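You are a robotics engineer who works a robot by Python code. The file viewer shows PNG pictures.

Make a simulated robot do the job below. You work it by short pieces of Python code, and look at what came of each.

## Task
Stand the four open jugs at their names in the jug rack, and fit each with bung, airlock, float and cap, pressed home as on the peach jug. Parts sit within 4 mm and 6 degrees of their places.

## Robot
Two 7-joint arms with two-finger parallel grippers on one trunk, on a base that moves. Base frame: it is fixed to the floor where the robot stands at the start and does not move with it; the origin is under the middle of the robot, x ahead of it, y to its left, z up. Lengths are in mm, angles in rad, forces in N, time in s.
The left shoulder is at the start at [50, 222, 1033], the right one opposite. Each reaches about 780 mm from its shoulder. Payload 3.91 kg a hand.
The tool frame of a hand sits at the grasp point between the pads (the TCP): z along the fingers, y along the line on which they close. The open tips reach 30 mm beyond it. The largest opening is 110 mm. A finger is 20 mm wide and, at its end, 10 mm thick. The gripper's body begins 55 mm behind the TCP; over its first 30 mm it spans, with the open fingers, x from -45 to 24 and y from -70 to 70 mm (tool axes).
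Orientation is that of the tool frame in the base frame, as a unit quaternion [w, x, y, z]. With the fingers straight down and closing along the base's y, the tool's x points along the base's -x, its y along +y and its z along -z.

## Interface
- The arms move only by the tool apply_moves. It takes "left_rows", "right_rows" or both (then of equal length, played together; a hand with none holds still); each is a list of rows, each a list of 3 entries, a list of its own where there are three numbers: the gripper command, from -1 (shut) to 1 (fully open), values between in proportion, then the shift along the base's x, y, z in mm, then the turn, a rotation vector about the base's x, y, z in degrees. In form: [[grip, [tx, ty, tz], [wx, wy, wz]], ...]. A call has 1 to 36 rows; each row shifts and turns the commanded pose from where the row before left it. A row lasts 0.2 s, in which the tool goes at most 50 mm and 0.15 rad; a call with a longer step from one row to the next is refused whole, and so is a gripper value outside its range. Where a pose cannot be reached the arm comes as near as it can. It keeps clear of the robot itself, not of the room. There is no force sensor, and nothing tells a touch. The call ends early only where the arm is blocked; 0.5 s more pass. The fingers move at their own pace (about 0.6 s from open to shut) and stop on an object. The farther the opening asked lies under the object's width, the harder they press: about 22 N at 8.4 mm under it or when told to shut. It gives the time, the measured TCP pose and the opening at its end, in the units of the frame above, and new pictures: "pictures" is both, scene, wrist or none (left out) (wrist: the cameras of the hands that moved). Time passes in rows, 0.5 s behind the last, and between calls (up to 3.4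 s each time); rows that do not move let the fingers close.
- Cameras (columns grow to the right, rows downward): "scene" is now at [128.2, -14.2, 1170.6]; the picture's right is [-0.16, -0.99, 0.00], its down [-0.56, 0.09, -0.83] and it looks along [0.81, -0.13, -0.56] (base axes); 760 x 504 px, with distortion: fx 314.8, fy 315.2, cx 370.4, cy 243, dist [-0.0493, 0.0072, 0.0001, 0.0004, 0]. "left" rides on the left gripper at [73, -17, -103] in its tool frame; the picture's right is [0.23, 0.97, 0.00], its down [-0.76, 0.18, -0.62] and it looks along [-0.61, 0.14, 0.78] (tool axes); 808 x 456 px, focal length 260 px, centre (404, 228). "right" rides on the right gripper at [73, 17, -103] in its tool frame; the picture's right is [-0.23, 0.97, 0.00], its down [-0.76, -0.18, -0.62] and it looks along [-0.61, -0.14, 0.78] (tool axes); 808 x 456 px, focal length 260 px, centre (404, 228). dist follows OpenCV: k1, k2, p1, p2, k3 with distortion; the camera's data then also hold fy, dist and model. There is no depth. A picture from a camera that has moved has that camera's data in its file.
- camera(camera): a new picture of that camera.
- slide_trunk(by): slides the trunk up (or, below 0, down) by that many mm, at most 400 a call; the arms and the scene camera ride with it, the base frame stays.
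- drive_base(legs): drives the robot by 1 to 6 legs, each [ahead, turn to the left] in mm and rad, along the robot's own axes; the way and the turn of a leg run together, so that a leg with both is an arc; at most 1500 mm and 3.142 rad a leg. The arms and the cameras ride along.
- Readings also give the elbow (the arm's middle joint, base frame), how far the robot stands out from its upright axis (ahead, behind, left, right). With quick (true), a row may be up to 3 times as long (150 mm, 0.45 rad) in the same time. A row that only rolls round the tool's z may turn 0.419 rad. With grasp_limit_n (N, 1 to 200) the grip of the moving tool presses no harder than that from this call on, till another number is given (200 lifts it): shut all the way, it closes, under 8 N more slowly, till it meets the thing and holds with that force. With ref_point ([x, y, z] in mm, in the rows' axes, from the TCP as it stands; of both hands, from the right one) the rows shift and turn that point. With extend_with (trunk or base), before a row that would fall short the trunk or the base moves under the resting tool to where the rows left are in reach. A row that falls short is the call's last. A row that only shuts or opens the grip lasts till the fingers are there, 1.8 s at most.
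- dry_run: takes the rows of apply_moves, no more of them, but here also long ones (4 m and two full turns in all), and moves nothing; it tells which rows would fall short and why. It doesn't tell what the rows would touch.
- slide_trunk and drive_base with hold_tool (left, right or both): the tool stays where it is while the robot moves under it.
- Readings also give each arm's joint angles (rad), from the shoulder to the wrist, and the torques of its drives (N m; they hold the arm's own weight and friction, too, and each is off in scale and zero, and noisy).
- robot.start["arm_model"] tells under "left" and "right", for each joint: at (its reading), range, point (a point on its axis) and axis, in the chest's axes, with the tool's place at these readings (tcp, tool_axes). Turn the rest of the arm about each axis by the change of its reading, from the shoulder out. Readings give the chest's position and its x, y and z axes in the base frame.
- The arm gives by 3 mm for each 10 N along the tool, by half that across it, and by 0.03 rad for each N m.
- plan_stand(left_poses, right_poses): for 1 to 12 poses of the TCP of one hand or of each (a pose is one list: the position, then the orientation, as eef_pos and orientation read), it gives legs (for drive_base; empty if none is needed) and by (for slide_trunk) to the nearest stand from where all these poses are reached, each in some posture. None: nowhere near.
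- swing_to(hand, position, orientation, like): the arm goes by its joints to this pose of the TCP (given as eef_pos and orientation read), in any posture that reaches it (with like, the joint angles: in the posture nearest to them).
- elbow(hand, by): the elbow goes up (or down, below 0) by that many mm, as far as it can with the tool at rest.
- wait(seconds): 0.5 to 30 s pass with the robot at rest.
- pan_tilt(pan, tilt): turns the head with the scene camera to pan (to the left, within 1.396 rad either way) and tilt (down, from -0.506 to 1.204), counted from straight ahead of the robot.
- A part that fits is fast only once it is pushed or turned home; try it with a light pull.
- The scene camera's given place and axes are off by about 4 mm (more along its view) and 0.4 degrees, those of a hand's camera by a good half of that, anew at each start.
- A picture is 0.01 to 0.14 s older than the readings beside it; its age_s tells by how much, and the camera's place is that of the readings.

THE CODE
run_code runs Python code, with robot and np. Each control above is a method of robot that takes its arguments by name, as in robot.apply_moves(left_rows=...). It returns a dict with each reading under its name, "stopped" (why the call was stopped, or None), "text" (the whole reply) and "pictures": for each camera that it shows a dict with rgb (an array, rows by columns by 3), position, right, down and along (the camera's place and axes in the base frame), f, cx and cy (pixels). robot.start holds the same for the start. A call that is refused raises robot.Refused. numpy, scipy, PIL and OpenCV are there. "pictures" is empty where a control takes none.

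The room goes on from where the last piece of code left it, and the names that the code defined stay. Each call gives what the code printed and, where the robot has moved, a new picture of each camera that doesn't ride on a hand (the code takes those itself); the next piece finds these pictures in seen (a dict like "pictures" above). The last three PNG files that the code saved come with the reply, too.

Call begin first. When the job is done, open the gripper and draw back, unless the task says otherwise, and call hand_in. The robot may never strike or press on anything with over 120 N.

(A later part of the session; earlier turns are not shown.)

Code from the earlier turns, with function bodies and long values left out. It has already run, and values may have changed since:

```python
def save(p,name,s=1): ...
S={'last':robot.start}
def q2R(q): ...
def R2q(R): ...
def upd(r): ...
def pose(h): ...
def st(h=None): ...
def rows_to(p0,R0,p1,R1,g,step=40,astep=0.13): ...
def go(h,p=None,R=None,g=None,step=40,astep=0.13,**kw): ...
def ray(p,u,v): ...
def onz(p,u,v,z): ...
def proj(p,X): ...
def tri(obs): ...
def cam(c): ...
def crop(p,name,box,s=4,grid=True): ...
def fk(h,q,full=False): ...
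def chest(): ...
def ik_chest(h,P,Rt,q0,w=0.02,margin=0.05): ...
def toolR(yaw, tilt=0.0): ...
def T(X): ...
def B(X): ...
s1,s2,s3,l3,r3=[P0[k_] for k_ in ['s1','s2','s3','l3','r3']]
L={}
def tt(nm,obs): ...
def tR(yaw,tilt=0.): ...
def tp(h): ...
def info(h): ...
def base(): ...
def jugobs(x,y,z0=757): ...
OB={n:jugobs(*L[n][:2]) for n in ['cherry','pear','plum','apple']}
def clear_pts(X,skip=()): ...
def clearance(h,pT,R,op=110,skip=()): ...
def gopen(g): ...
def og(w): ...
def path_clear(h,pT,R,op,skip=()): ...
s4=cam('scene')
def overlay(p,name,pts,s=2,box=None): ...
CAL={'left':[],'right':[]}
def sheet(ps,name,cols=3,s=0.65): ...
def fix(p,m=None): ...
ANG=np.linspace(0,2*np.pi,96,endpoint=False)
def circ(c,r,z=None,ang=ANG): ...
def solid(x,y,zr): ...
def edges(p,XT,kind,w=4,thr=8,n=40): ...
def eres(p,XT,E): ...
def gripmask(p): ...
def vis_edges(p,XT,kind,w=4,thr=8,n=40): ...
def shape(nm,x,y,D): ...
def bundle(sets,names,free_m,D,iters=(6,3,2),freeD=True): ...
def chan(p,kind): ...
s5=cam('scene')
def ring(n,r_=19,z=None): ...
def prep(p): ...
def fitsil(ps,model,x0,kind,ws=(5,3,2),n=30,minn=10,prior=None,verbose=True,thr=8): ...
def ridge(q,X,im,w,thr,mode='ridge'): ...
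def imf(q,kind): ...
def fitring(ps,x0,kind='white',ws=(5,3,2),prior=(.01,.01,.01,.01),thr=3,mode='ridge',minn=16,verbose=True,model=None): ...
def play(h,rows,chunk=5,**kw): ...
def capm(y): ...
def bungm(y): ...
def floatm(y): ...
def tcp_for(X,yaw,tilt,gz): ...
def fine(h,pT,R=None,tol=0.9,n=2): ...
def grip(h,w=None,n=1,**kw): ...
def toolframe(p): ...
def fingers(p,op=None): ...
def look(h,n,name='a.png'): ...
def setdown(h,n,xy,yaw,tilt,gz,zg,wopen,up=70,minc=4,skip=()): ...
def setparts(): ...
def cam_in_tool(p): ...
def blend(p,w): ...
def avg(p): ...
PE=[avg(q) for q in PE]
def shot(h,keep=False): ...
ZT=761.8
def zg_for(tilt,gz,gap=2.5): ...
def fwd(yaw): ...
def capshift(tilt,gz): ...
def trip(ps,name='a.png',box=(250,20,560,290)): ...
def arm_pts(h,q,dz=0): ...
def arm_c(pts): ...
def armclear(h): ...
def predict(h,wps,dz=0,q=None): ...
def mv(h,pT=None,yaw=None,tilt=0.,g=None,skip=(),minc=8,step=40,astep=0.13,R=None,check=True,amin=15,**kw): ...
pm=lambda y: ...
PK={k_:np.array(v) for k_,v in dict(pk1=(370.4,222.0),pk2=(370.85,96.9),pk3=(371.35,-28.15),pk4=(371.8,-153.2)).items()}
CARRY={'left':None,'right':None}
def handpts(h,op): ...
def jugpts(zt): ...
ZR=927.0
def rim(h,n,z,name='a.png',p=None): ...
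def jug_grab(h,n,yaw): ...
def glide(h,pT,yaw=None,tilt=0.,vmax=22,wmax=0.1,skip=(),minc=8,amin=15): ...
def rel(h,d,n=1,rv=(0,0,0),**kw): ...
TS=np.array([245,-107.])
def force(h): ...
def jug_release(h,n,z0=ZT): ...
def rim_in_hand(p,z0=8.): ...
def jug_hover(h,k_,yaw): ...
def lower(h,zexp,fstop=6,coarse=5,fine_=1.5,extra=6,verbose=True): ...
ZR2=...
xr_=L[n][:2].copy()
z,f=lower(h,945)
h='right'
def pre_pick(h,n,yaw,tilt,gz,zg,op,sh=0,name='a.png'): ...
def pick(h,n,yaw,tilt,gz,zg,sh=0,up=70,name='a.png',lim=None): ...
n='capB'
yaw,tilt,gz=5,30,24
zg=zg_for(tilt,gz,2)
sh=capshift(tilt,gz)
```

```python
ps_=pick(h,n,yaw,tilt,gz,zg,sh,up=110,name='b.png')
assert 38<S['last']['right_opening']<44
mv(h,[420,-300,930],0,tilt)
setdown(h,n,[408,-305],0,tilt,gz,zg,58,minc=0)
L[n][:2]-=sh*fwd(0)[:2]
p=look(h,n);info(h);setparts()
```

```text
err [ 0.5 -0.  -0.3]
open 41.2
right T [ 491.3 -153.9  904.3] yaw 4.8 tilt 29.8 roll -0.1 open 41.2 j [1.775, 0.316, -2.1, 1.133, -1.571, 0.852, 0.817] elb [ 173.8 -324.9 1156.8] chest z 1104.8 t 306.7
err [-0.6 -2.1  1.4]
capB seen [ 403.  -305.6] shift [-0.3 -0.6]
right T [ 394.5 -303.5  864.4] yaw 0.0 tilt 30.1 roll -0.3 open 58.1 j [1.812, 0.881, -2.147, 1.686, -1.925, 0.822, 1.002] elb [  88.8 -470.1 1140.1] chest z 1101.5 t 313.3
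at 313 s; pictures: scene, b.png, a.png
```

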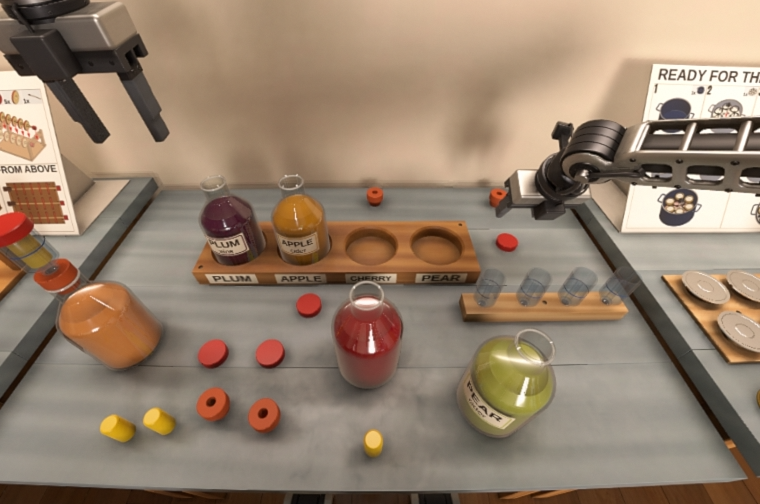

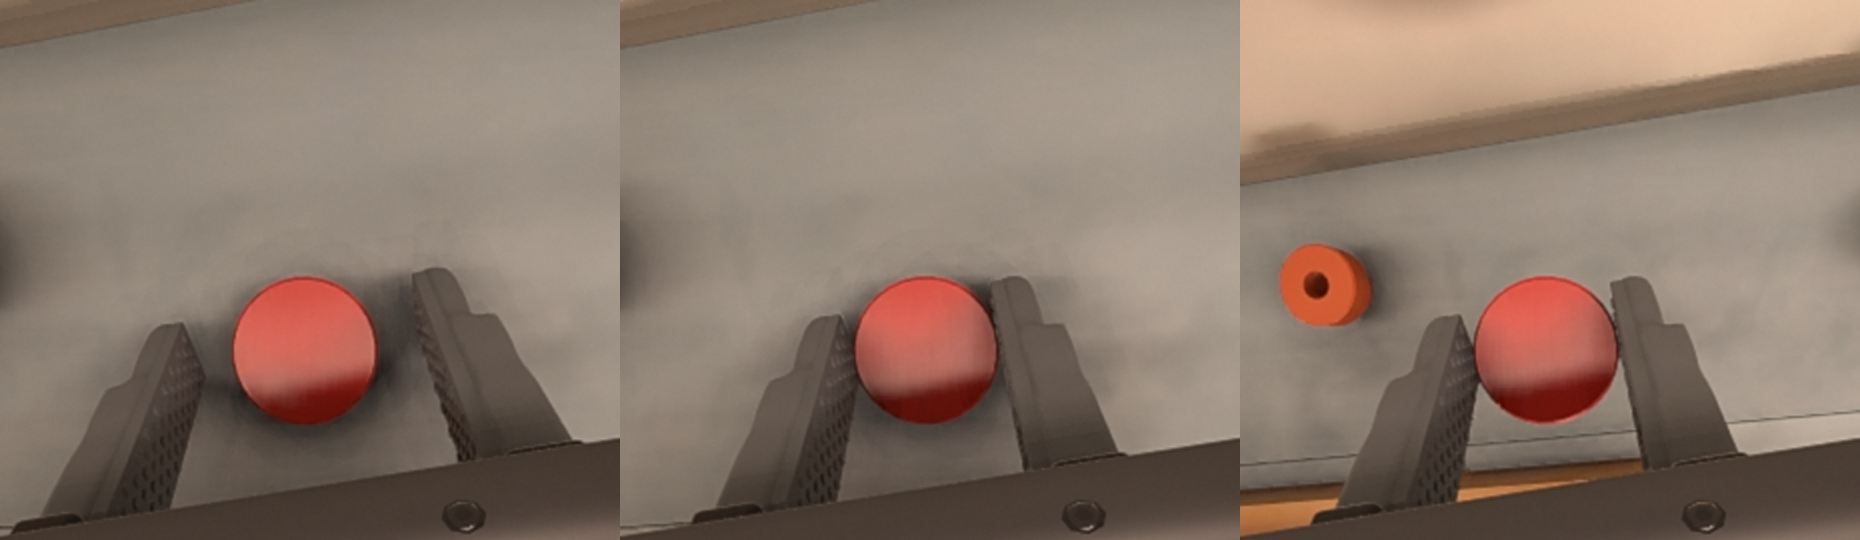

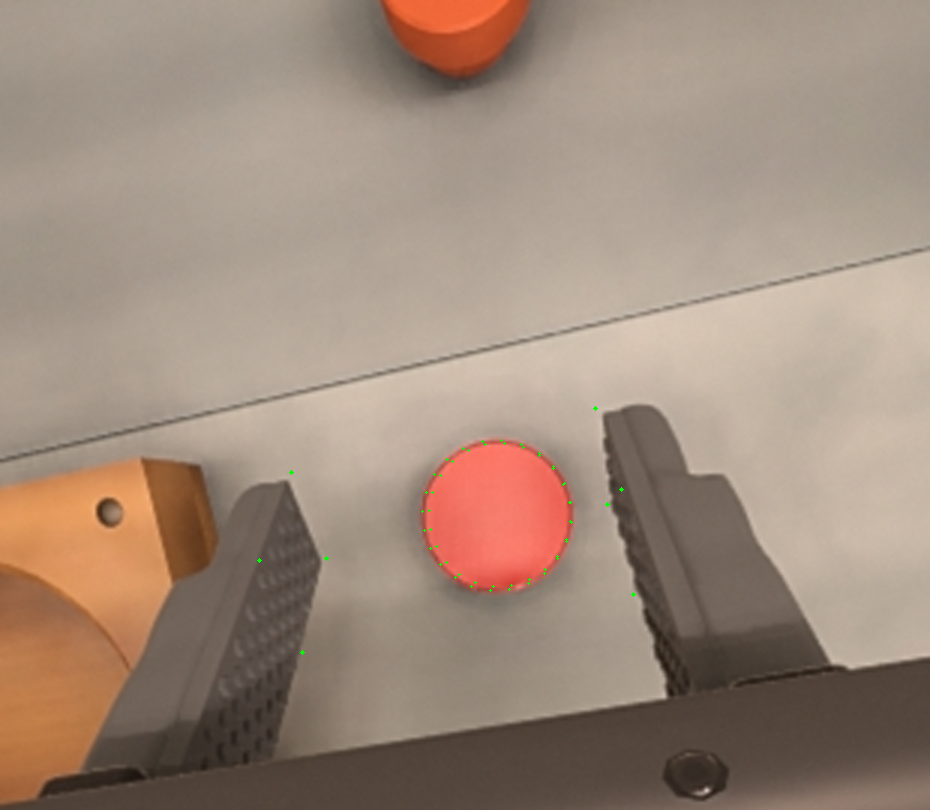

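```python
n='bungB';yaw,tilt,gz,zg=10,42,20,785
mv(h,[430,-220,940],5,38)
p=pre_pick(h,n,yaw,tilt,gz,zg,60)
for xy,yw in[((420,-385),0),((425,-385),-10),((410,-385),-30),((410,-385),20)]:
    t2=tcp_for([*xy,zg],yw,tilt,gz);print(xy,yw,clearance(h,t2,tR(yw,tilt),56,skip=('table',)),predict(h,[(t2+[0,0,120],tR(yw,tilt)),(t2,tR(yw,tilt))])[-1])
for xy,yw in[((150,-350),0),((150,-370),-20),((160,-360),20)]:
    t2=tcp_for([*xy,zg],yw,tilt,gz);print(xy,yw,clearance(h,t2,tR(yw,tilt),56,skip=('table',)),predict(h,[(np.array([300,-350,980]),tR(0,tilt)),(t2+[0,0,160],tR(yw,tilt)),(t2,tR(yw,tilt))],dz=80)[-2:])
```

```text
[527.1 -41.4 799.9] (np.float64(14.66658501643342), 'rack') ((70, 'pear'), np.float64(0.0), [1.39, -0.05, -1.98, 0.64, -1.96, 0.61, 0.91], [181.0, -219.0, 1044.0])
right T [525.7 -43.8 840.3] yaw 10.4 tilt 42.1 roll -0.0 open 60.2 j [1.494, 0.026, -1.969, 0.799, -1.955, 0.677, 0.948] elb [ 186.  -236.5 1072.3] chest z 1102.7 t 318.3
bungB seen [538.3 -37.9] shift [-2.   1.2]
(420, -385) 0 (np.float64(19.231935893336747), 'capB') ((35, 'locks'), np.float64(0.0), [1.56, 1.03, -2.11, 1.57, -2.38, 0.51, 1.16], [59.0, -496.0, 1090.0])
(425, -385) -10 (np.float64(16.165809019093395), 'locks') ((33, 'locks'), np.float64(0.0), [1.57, 0.97, -2.12, 1.57, -2.46, 0.66, 1.41], [74.0, -485.0, 1091.0])
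(410, -385) -30 (np.float64(5.600497305328041), 'locks') ((38, 'locks'), np.float64(0.0), [1.59, 0.86, -2.16, 1.61, -2.47, 0.97, 1.79], [97.0, -465.0, 1096.0])
(410, -385) 20 (np.float64(-0.6909155503271869), 'locks') ((32, 'locks'), np.float64(0.0), [1.58, 1.09, -2.14, 1.49, -1.6, 0.28, 0.1], [44.0, -506.0, 1093.0])
(150, -350) 0 (np.float64(39.281659991754765), 'pear') [((180, 'pear'), np.float64(37.1), [1.13, 1.86, -1.69, 2.51, -2.64, 0.67, 1.15], [-171.0, -541.0, 1209.0]), ((151, 'pear'), np.float64(49.0), [1.73, 1.76, -2.57, 2.3, -2.86, 0.58, 1.18], [-152.0, -544.0, 1159.0])]
(150, -370) -20 (np.float64(31.056372381448284), 'pear') [((162, 'pear'), np.float64(48.3), [1.19, 1.68, -1.71, 2.51, -2.72, 1.09, 1.54], [-124.0, -548.0, 1185.0]), ((81, 'pear'), np.float64(35.5), [-0.42, -0.4, 0.61, 2.27, -2.86, 1.02, -0.46], [-209.0, -144.0, 922.0])]
(160, -360) 20 (np.float64(50.07053153698132), 'locks') [((196, 'pear'), np.float64(0.0), [1.67, 2.05, -2.04, 2.49, -2.05, 0.66, 0.22], [-230.0, -522.0, 1162.0]), ((163, 'pear'), np.float64(24.6), [1.67, 1.71, -2.57, 2.15, -2.86, 0.25, 0.92], [-139.0, -546.0, 1163.0])]
at 318 s; pictures: scene, a.png
```

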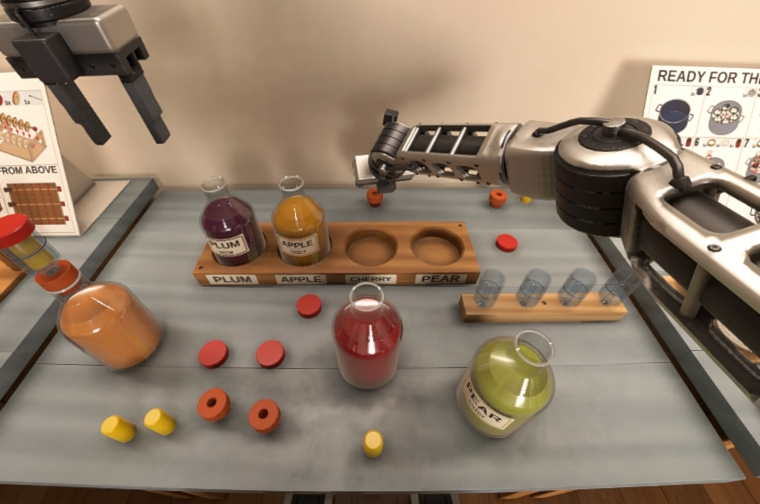

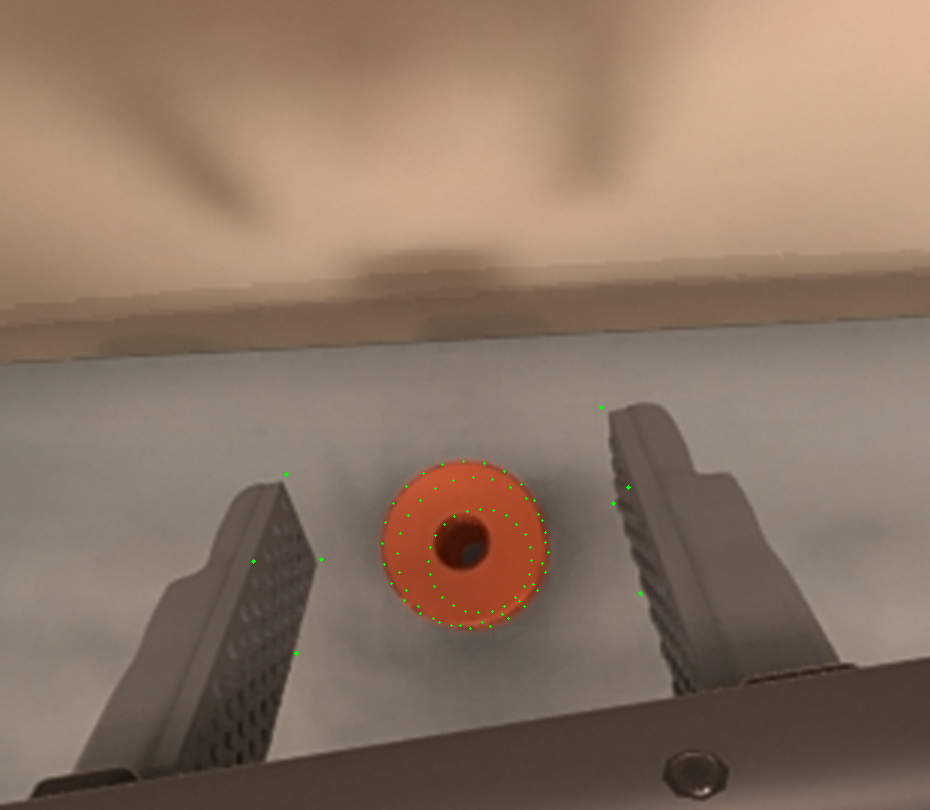

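```python
ps_=pick(h,n,yaw,tilt,gz,zg,up=110,name='b.png')
assert 34<S['last']['right_opening']<40
mv(h,[430,-300,940],3,tilt)
setdown(h,n,[418,-385],0,tilt,gz,zg+.3,54,minc=3)
p=look(h,n);info(h);setparts()
```

```text
err [ 1.4 -1.5 -0.1]
open 36.8
right T [525.7 -37.8 909.6] yaw 9.9 tilt 41.8 roll -0.3 open 36.8 j [1.614, 0.045, -1.922, 0.869, -1.873, 0.791, 0.906] elb [ 188.  -243.3 1113.8] chest z 1105.7 t 324.2
err [0.7 0.7 0.4]
bungB seen [ 416.3 -385.5] shift [-1.7 -0.5]
right T [ 404.4 -385.7  869.2] yaw 0.1 tilt 41.9 roll 0.1 open 53.4 j [1.714, 1.108, -2.073, 1.679, -2.171, 0.637, 0.951] elb [  40.2 -508.5 1117.6] chest z 1104.7 t 331.6
at 332 s; pictures: scene, b.png, a.png
```

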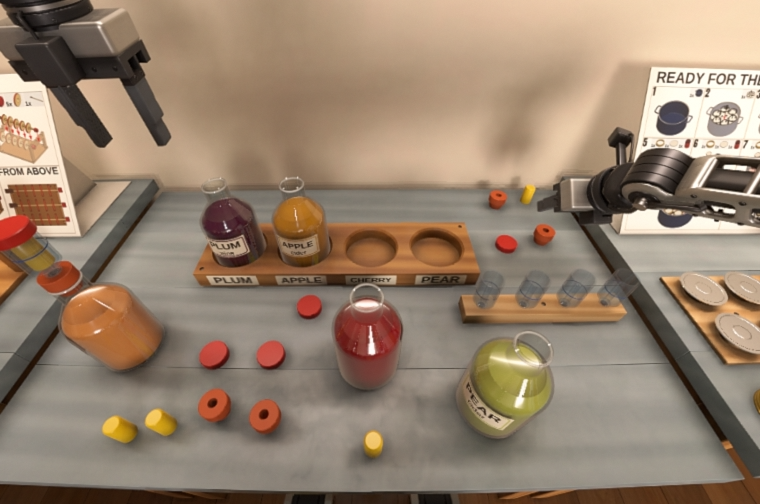

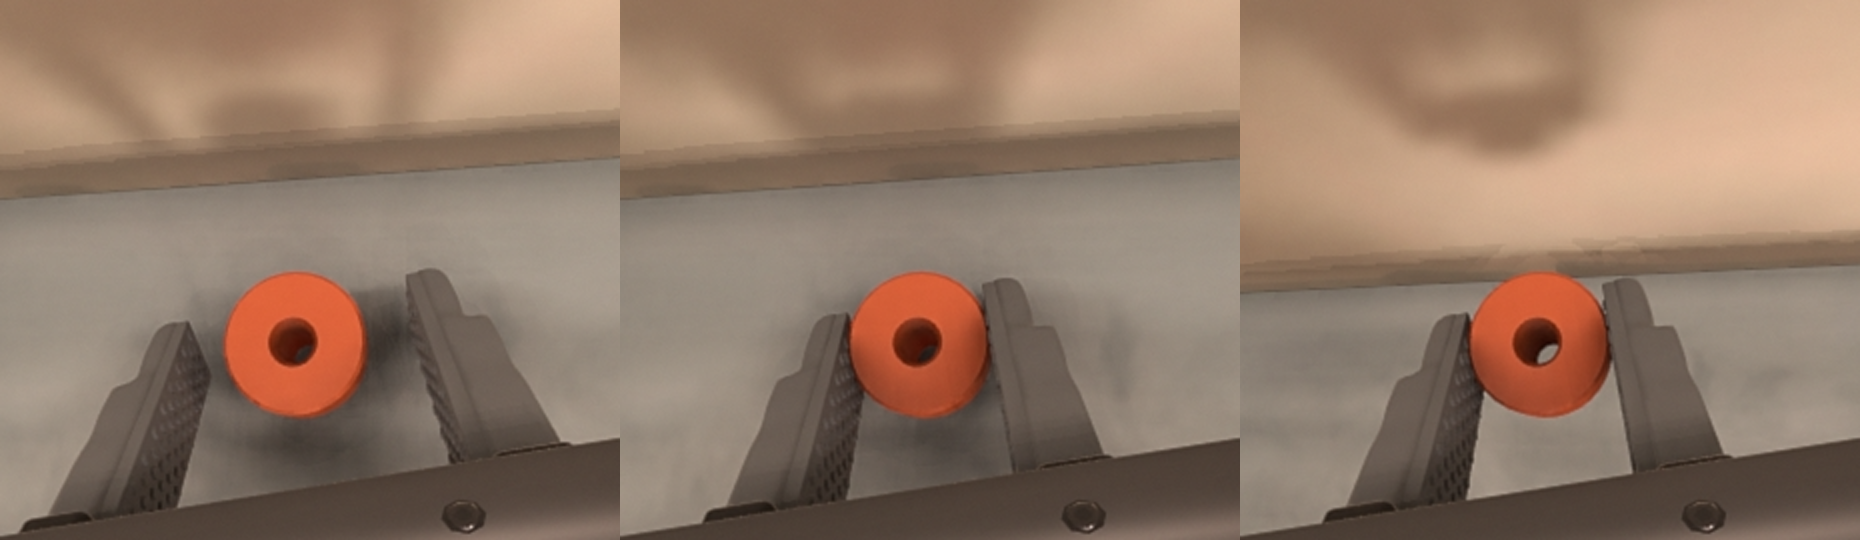

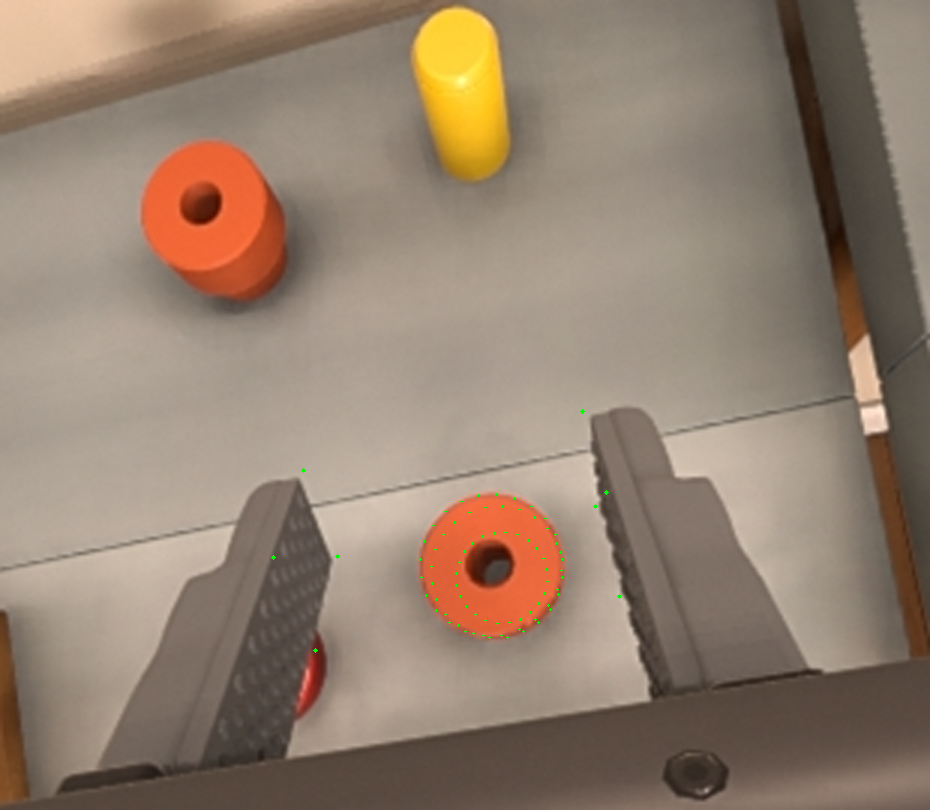

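```python
L['bungC'][:2]=fitsil([p],bungm,L['bungC'][:2],'red',ws=(8,4,2));L['floatB'][:2]=fitsil([p],floatm,L['floatB'][:2],'yel',ws=(8,4,2));setparts()
mv(h,[360,-330,990],10,15);upd(robot.slide_trunk(by=60))
n='cherry';yaw=95
mv(h,[220,-100,1040],70,0,g=og(66));mv(h,[*L[n][:2],1020],yaw,0);mv(h,[*L[n][:2],975],yaw,0);info(h);xr_=L[n][:2].copy();p=rim(h,n,ZR,'c.png')
assert np.linalg.norm(L[n][:2]-xr_)<3
L[n][:2]=(L[n][:2]+xr_)/2
p3=jug_grab(h,n,yaw)
assert S['last']['right_opening']>35
glide(h,[*L[n][:2],1005],yaw,skip=('table',))
glide(h,[290,-30,1005],-10)
jug_hover(h,'pk3',-30)
```

```text
[533.06, -321.1] views 1 n 32 med 0.22
[551.57, -399.2] views 1 n 31 med 0.25
right T [164.6 -24.7 976.2] yaw 95.0 tilt 0.1 roll -0.3 open 65.7 j [1.894, 0.234, -1.868, 1.976, -1.351, 1.25, 0.0] elb [ 169.3 -300.9 1252.1] chest z 1163.9 t 340.1
cherry rim [164.3 -24.4 927.   18.3] shift [-0.3 -0.8]
err [ 0.3 -0.4  0.2]
open 37.9
right T [165.3 -23.4 955.7] yaw 95.0 tilt -0.1 roll -0.1 open 37.9 j [1.868, 0.213, -1.909, 1.976, -1.398, 1.211, 0.023] elb [ 171.4 -294.4 1241.1] chest z 1163.6 t 346.1
rose 20.40000000000009 rim in hand [array([-0.1,  0.7, 18.7]), array([ 0.1, -0.5, 18.9]), array([ 0.2, -0.3, 18.9])]
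[-0.2  0.   1. ]
right T [371.2 -28.1 978. ] yaw -29.9 tilt 0.0 roll 0.0 open 37.9 j [1.854, 0.007, -2.086, 1.04, -1.051, 1.302, 1.407] elb [ 179.4 -233.7 1232.7] chest z 1160.9 t 357.7
rim in hand [ 0.4 -0.  18.9] foot [370.4 -28.5 805.1] pocket [371.4 -28.1]
at 358 s; pictures: scene, c.png, a.png, b.png
```

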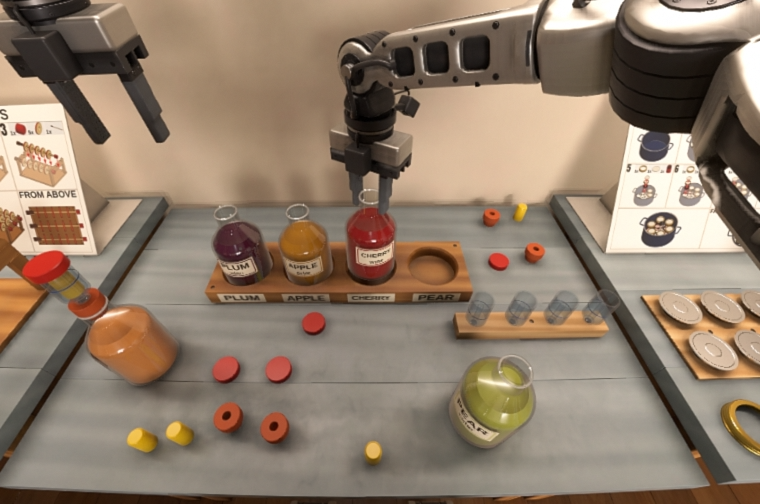

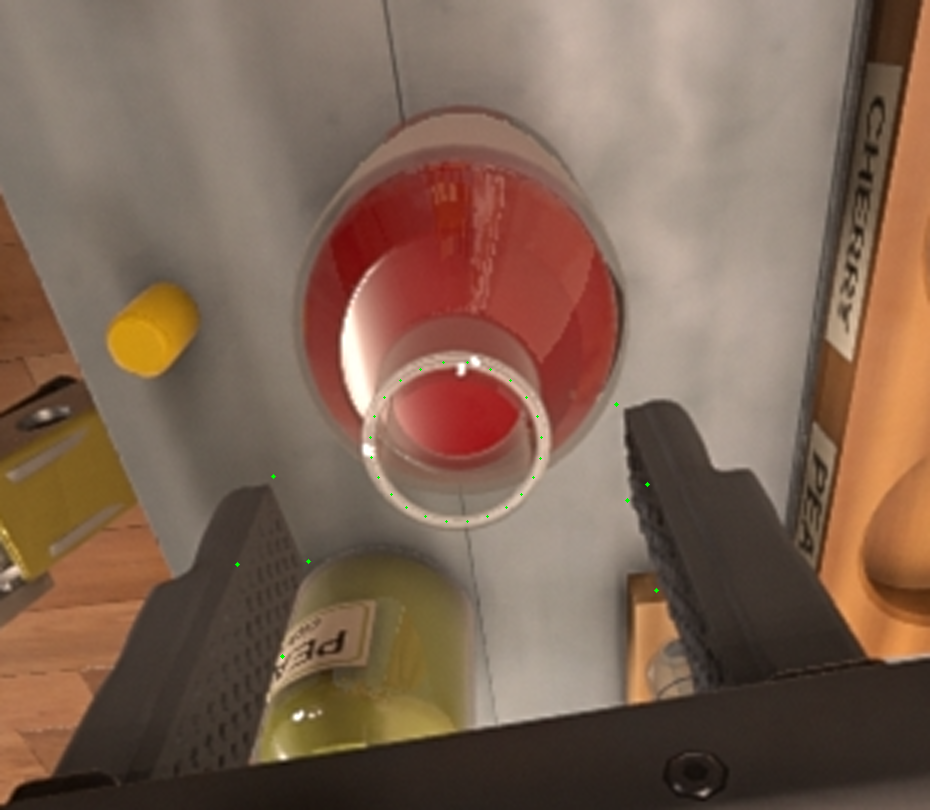

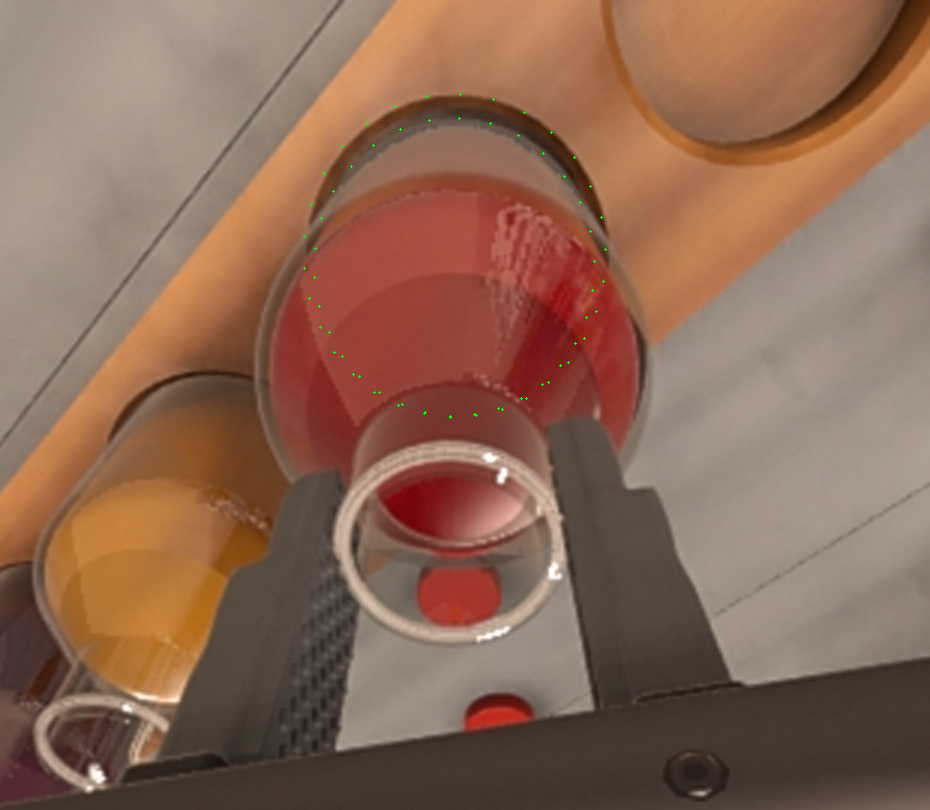

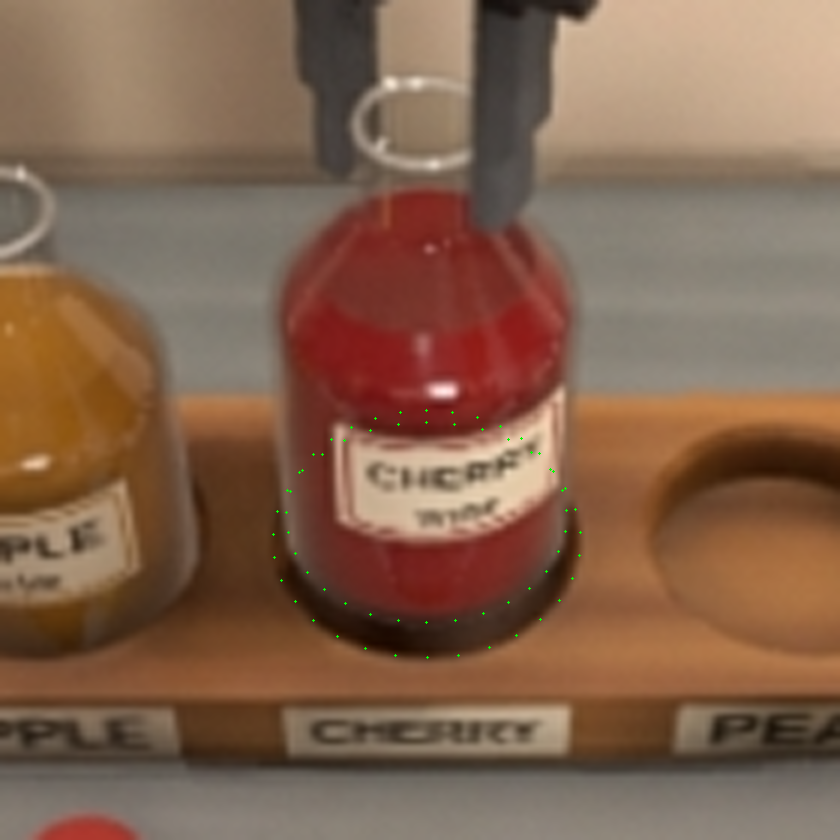

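```python
glide(h,[*PK['pk3'],977],-42,skip=('rack',));print(fine(h,[*PK['pk3'],977],tR(-42,0),tol=.7))
z,f=lower(h,945)
assert abs(z-945)<3
jug_release(h,n,ZT+10);p=rim(h,n,ZR2,None);print('off pocket',L[n][:2]-PK['pk3'])
n='pear';yaw=-10
mv(h,[330,-60,1030],-25,0);mv(h,[*L[n][:2],1020],yaw,0);mv(h,[*L[n][:2],975],yaw,0);info(h);xr_=L[n][:2].copy();p=rim(h,n,ZR,'c.png')
assert np.linalg.norm(L[n][:2]-xr_)<3
L[n][:2]=(L[n][:2]+xr_)/2
p3=jug_grab(h,n,yaw)
assert S['last']['right_opening']>35
glide(h,[115,-185,1066],yaw,skip=('table',))
glide(h,[*PK['pk4'],1066],45)
jug_hover(h,'pk4',45)
```

```text
[-0.6  0.5  0.8]
[(972.8, 971.9, [-0.4, -0.5, 1.3]), (967.8, 968.6, [0.6, -0.6, 0.5]), (962.8, 963.2, [1.0, 1.4, -1.2]), (957.8, 956.2, [0.7, -0.1, 0.3]), (952.8, 952.6, [1.6, 1.2, -1.3]), (947.8, 946.8, [0.5, -1.0, -1.2]), (946.3, 945.7, [1.5, 0.3, -1.4]), (944.8, 945.8, [3.3, 1.8, -5.4]), (943.3, 945.7, [1.7, -1.9, -6.9])]
cherry rim [369.1 -27.8 937.   18.2] shift [1.  0.6]
off pocket [-2.2  0.3]
right T [ 101.4 -192.6  975.3] yaw -10.1 tilt -0.1 roll 0.2 open 65.5 j [2.204, 0.824, -2.211, 2.512, -1.428, 1.155, 1.698] elb [  70.5 -456.7 1280.3] chest z 1162.4 t 373.4
pear rim [ 100.  -192.5  927.    18.5] shift [-0.4  1. ]
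err [-1.6  0.  -1.8]
open 37.5
right T [ 101.2 -192.3  938.7] yaw -10.1 tilt -0.1 roll -0.1 open 37.5 j [2.047, 0.81, -2.224, 2.512, -1.609, 1.14, 1.778] elb [  90.1 -454.1 1250.2] chest z 1160.8 t 379.5
rose 5.5 rim in hand [array([-0.4,  0. , 18.4]), array([ 0.2, -0.1, 19.4]), array([ 0.2, -0.1, 19.3])]
pos err [1.2 0.3 5.1]
[ 0.9 -1.2  0.4]
right T [ 372.7 -154.4  977.4] yaw 45.2 tilt -0.2 roll -0.1 open 37.5 j [1.801, 0.403, -1.932, 1.293, -1.288, 1.381, 0.037] elb [ 163.6 -349.  1218.2] chest z 1159.6 t 390.1
rim in hand [ 0.3 -0.5 19. ] foot [ 371.5 -154.4  804. ] pocket [ 371.8 -153.2]
at 390 s; pictures: scene, c.png, a.png, b.png
```

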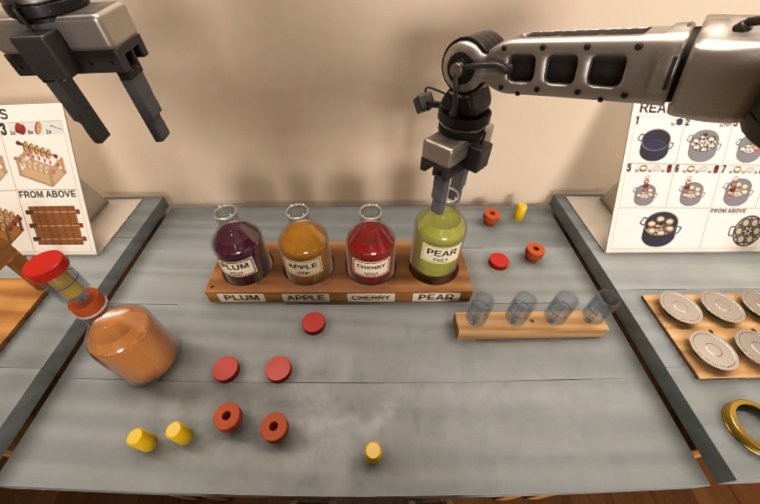

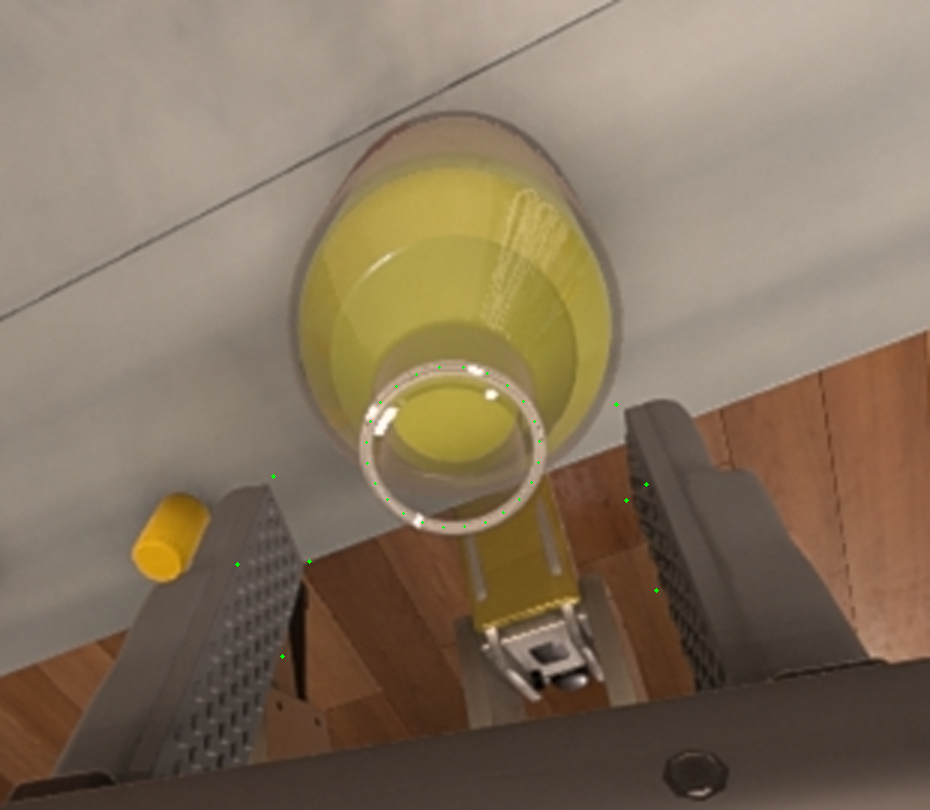

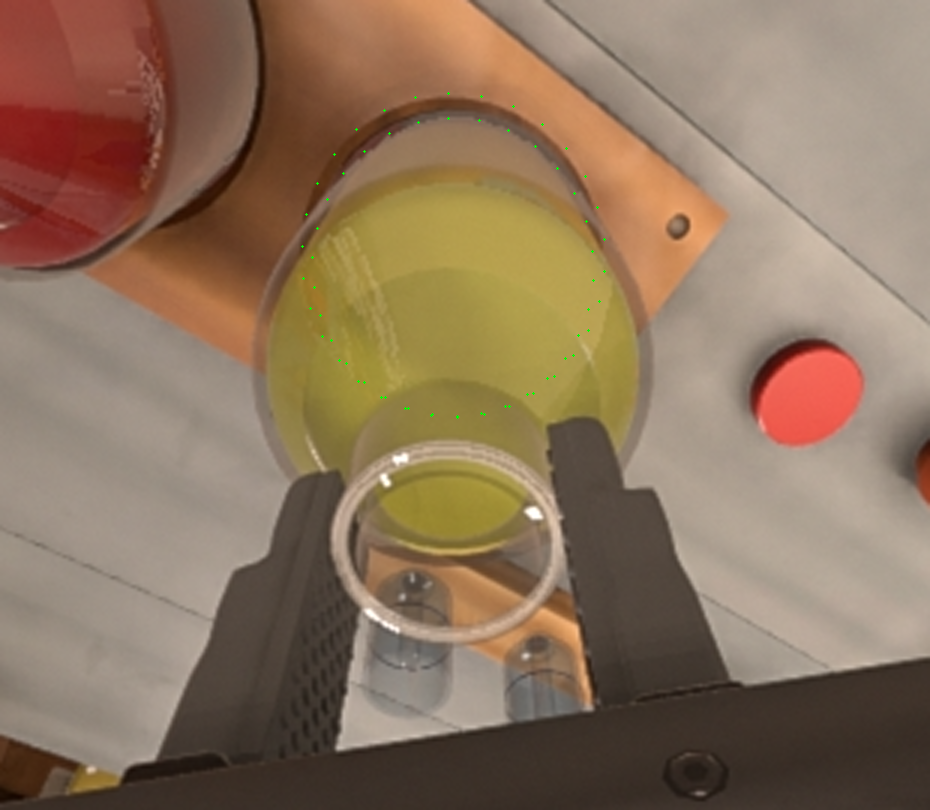

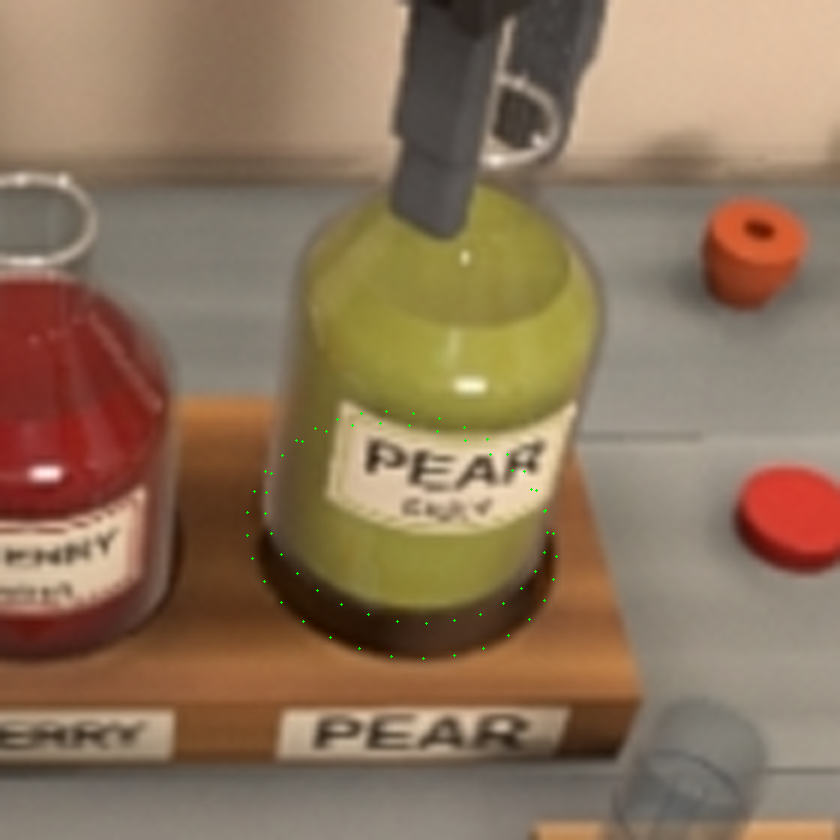

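```python
rel(h,[-1.2,0.3,0])
z,f=lower(h,944)
assert abs(z-944.5)<3
jug_release(h,n,ZT+10);p=rim(h,n,ZR2,None);print('off pocket',L[n][:2]-PK['pk4'])
JV=[p]
for p_,y_ in[((350,-110,1020),20),((340,-50,1020),-20),((330,-120,1020),70)]:
    mv(h,p_,y_,0);JV.append(shot(h))
mv(h,(240,-330,1050),10,0)
for p_,y_ in[((340,160,1020),0),((330,120,1020),-60),((340,30,1020),-10),((330,120,1020),50)]:
    mv('left',p_,y_,0);JV.append(shot('left'))
mv('left',(220,170,1050),0,0)
sj=cam('scene');JV.append(sj)
JN=['plum','apple','cherry','pear']
for n,k_ in zip(JN,PK):
    print(n,end=' ');x=fitring(JV,[*L[n][:2],ZR2,18.4]);L[n]=x[:3];print('   off',x[:2]-PK[k_]);OB[n]=jugobs(x[0],x[1],ZT+5.5)
sheet(JV[:8],'a.png',3,.65)
```

```text
[(970.7, 973.0, [-0.4, -0.6, -0.3]), (965.7, 967.1, [1.8, 1.7, -2.0]), (960.7, 962.8, [0.7, 0.7, -1.1]), (955.7, 957.6, [1.3, 0.8, -0.9]), (950.7, 952.7, [1.1, 0.5, 0.3]), (946.0, 947.9, [-0.3, 1.5, -0.3]), (944.5, 946.5, [1.9, 1.4, -2.1]), (943.0, 945.2, [0.6, 0.8, -1.4]), (941.5, 945.2, [1.9, 0.8, -4.7]), (940.0, 945.2, [1.3, 1.0, -7.6])]
pear rim [ 369.6 -153.1  937.    18.4] shift [0.3 0.5]
off pocket [-2.2  0.1]
plum [370.04, 222.11, 938.35, 18.27] views 3 n 139 med 0.38
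   off [-0.4  0.1]
apple [371.28, 97.08, 938.79, 18.21] views 7 n 311 med 0.49
   off [0.4 0.2]
cherry [369.02, -28.49, 938.46, 18.45] views 6 n 256 med 0.48
   off [-2.3 -0.3]
pear [370.59, -152.52, 938.95, 18.4] views 7 n 244 med 0.53
   off [-1.2  0.7]
at 421 s; pictures: scene, a.png
```

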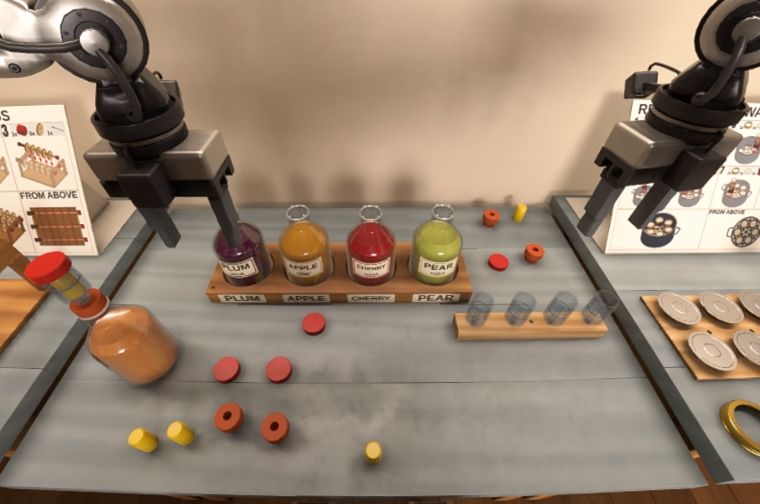

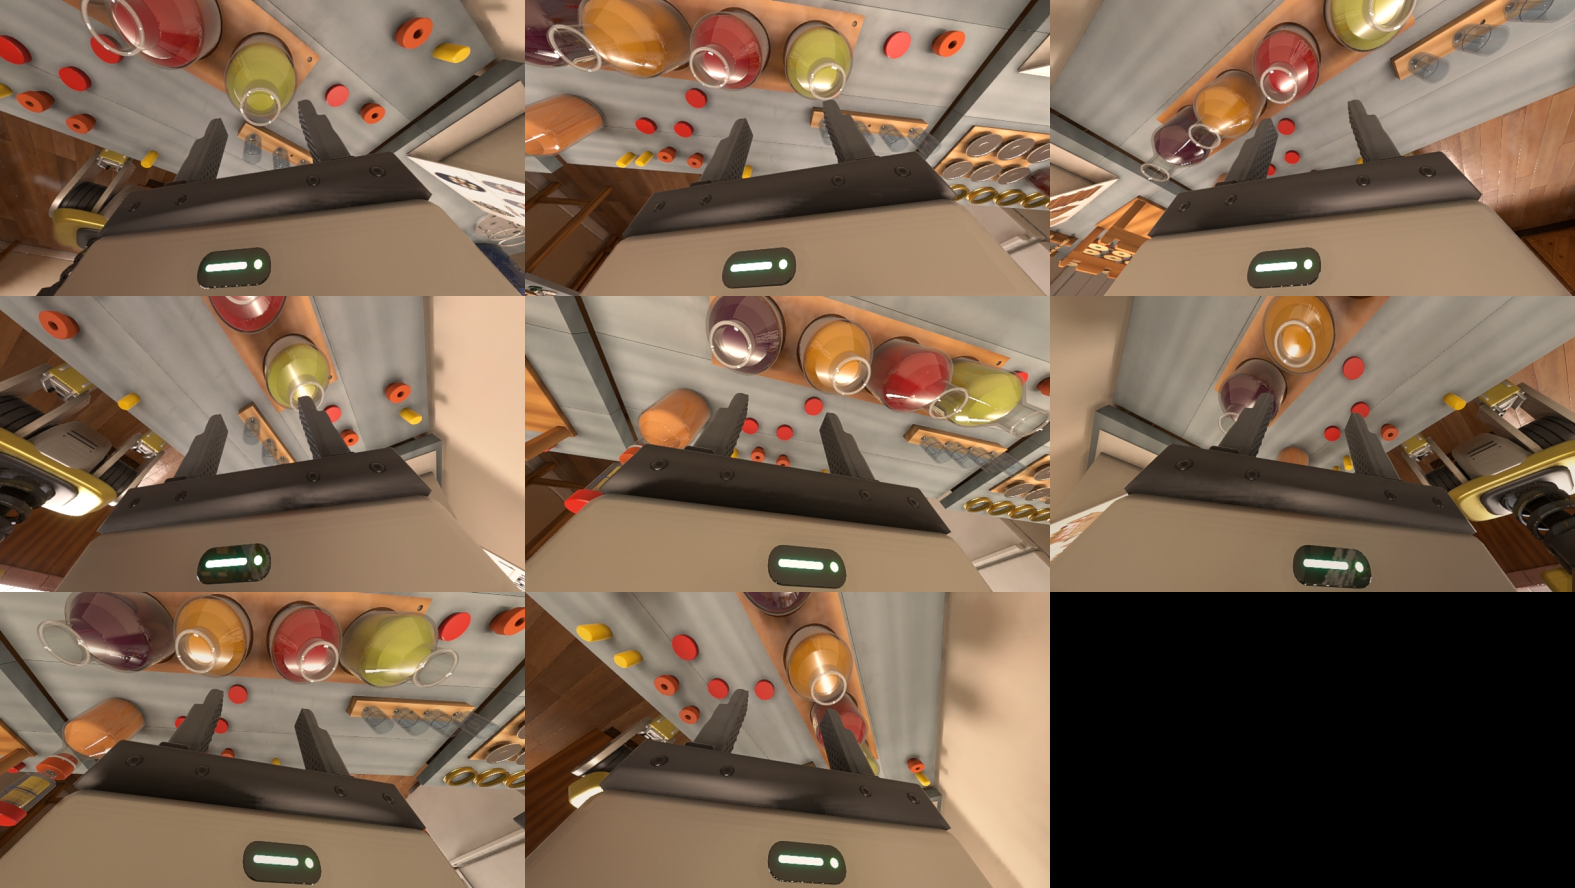

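```python
pv=[s1,s2,s3,s4,s5]+PE
pc=fitsil(pv,lambda y:solid(y[0],y[1],[(y[2],y[4]),(y[3],y[4])]),[186,354,1019,1007,20.5],'red')
xb=fitsil(pv+[CAL['right'][i] for i in(1,9,10)]+[CAL['left'][9]],lambda y:solid(y[0],y[1],[(y[2],18.7),(y[2]-6,18.7)]),[186,354,946],'red',ws=(3,2,1.5))
q=fix(PE[-1]);c=pc[:2]
overlay(q,'b.png',[circ(c,r_,z)[::3] for z,r_ in[(pc[2],pc[4]),(pc[3],pc[4]),(xb[2],18.7),(927.2,18.4),(985,17.3),(962,11)]],6,(290,50,460,230))
upd(robot.slide_trunk(by=35))
h='left';n='bungF';yaw,tilt,gz,zg=-30,0,20,ZT+29
mv(h,(160,130,940),yaw,0,g=og(56))
tg=tcp_for(np.r_[L[n][:2],zg],yaw,tilt,gz);print(tg,clearance(h,tg,tR(yaw,tilt),56,skip=('table',n)))
mv(h,tg+[0,0,40],yaw,0);info(h);p=look(h,n)
```

```text
[185.08, 352.63, 1019.56, 1007.63, 20.23] views 8 n 228 med 0.33
[185.58, 352.77, 945.95] views 10 n 139 med 0.3
[ 77.5 109.8 810.8] (np.float64(14.518989370874461), 'bungA')
left T [ 81.4 109.6 850.6] yaw -30.0 tilt -0.2 roll 0.1 open 55.6 j [1.529, 0.635, -2.248, 2.358, -2.129, 1.124, 1.342] elb [ 139.9  357.5 1177. ] chest z 1196.8 t 424.8
bungF seen [ 79.1 109.9] shift [1.6 0. ]
at 425 s; pictures: scene, b.png, a.png
```

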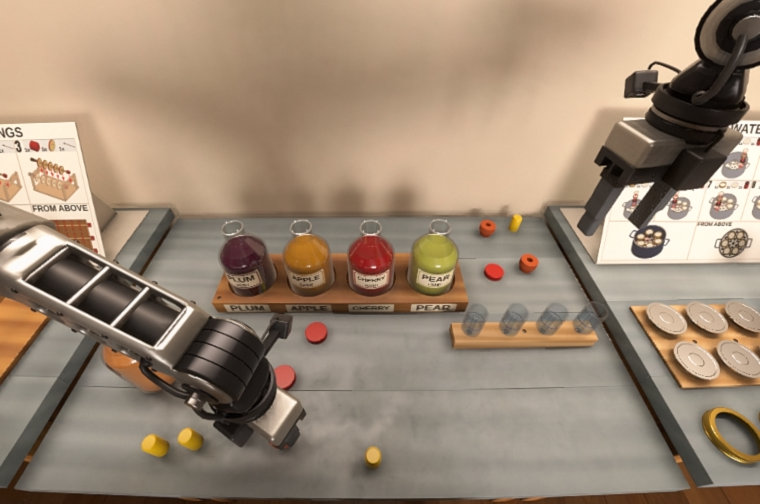

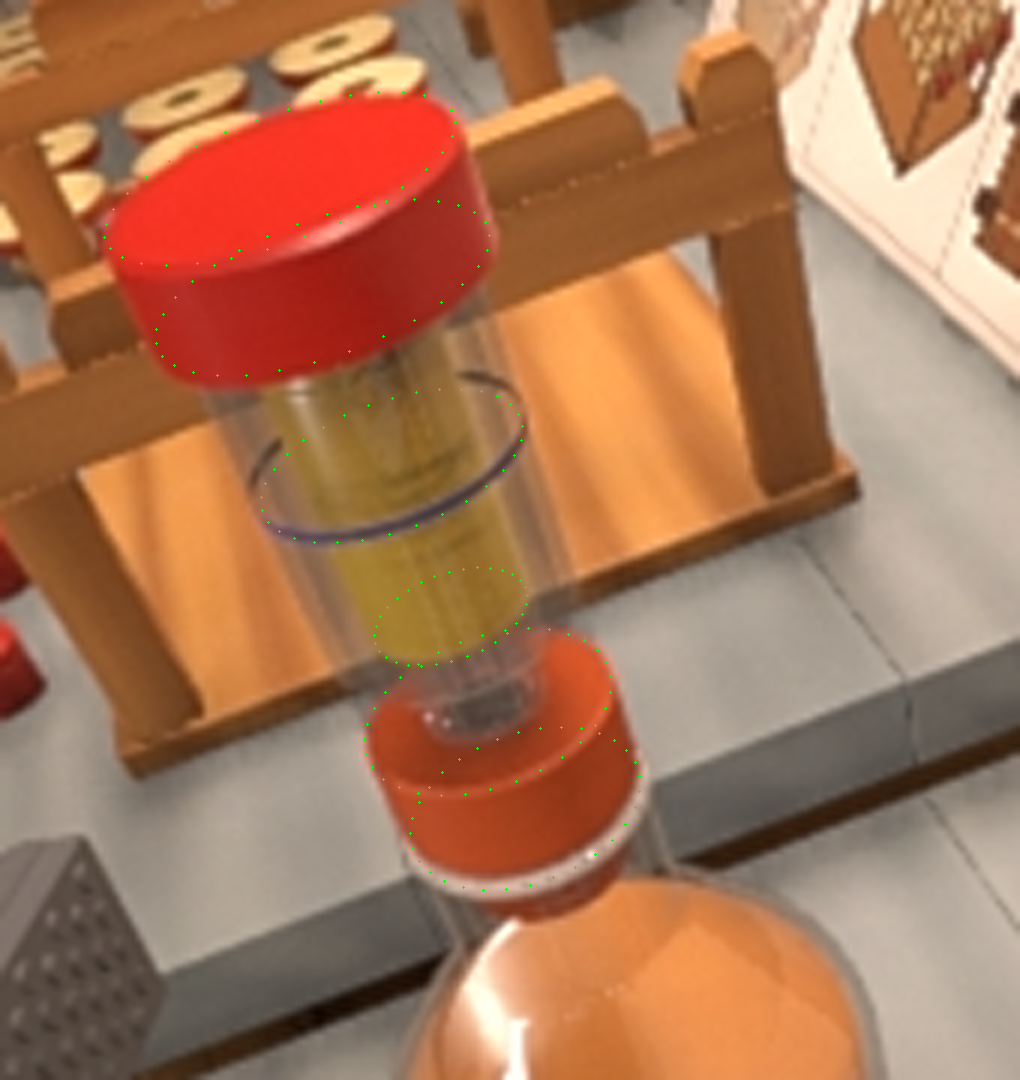

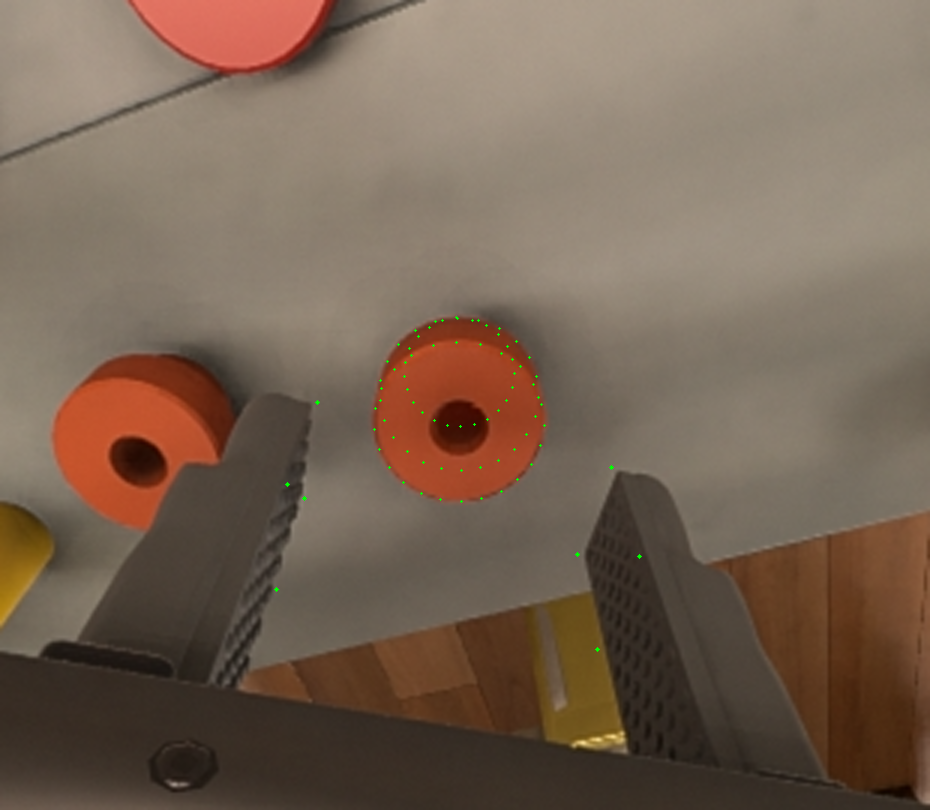

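```python
L[n][:2]=(L[n][:2]+np.array([77.5,109.8]))/2
p1,p2,p3=pick(h,n,yaw,tilt,gz,zg,up=40,name='b.png')
def inhand(p,prof,x0,kind,prior=(.01,.01,.01),ws=(5,3,2)):
    # prof: (depth below the part's top, radius); returns x,y,z of the part's top in the tool frame
    P,M=toolframe(p)
    mod=lambda y:P+np.vstack([circ((y[0],y[1]),r_,y[2]+d) for d,r_ in prof])@M.T
    if 'mask2' not in p: p['mask2']=True;p['mask']=gripmask(p)
    return fitsil([p],mod,x0,kind,ws=ws,n=80,prior=prior,verbose=False,minn=8),mod
BP=[(0,18.7),(15.5,18.7),(30.5,13.8)]
def hole_inhand(p,z):
    P,M=toolframe(p)
    return fitsil([p],lambda y:P+circ((y[0],y[1]),y[2],z)@M.T,[0,0,6],'dark',ws=(6,3,2),n=30,verbose=False,thr=5)
for q in(p1,p2,p3):
    x,mod=inhand(q,BP,[0,0,18.5],'red');P,M=toolframe(q);print(x.round(2).tolist(),'top by table',(P[2]-ZT-30.5).round(1),'hole',hole_inhand(q,x[2]).round(2).tolist())
IH=x;CARRY[h]=circ((0,0),16,50,ANG[::12])
mv(h,(180,100,960),-20,0);mv(h,(260,97,1030),-10,0)
J='apple';yaw=0
mv(h,[*L[J][:2],938.3+1+49+35],yaw,0);info(h)
p=shot(h);overlay(fix(p),'a.png',[circ(L[J],18.4,938.3)[::4]],3,(250,20,560,290))
```

```text
err [-0.1  0.7  0.5]
open 35.9
left T [ 76.8 110.7 851.4] yaw -30.3 tilt -0.5 roll -0.3 open 35.9 j [1.464, 0.679, -2.162, 2.377, -2.128, 1.206, 1.299] elb [ 128.9  369.7 1156.1] chest z 1192.5 t 429.7
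[-0.25, 0.76, 18.39] top by table 19.4 hole [-0.6, 0.83, 6.44]
[-0.77, 0.08, 19.03] top by table 19.2 hole [-1.14, 0.13, 6.49]
[-0.99, 0.1, 19.34] top by table 59.7 hole [-1.34, 0.18, 6.51]
left T [ 371.5   95.1 1021.8] yaw -0.6 tilt 0.2 roll -0.0 open 35.9 j [1.735, 0.417, -1.796, 1.297, -1.386, 1.457, 0.843] elb [ 166.   297.8 1240.8] chest z 1197.1 t 433.6
at 434 s; pictures: scene, b.png, a.png
```

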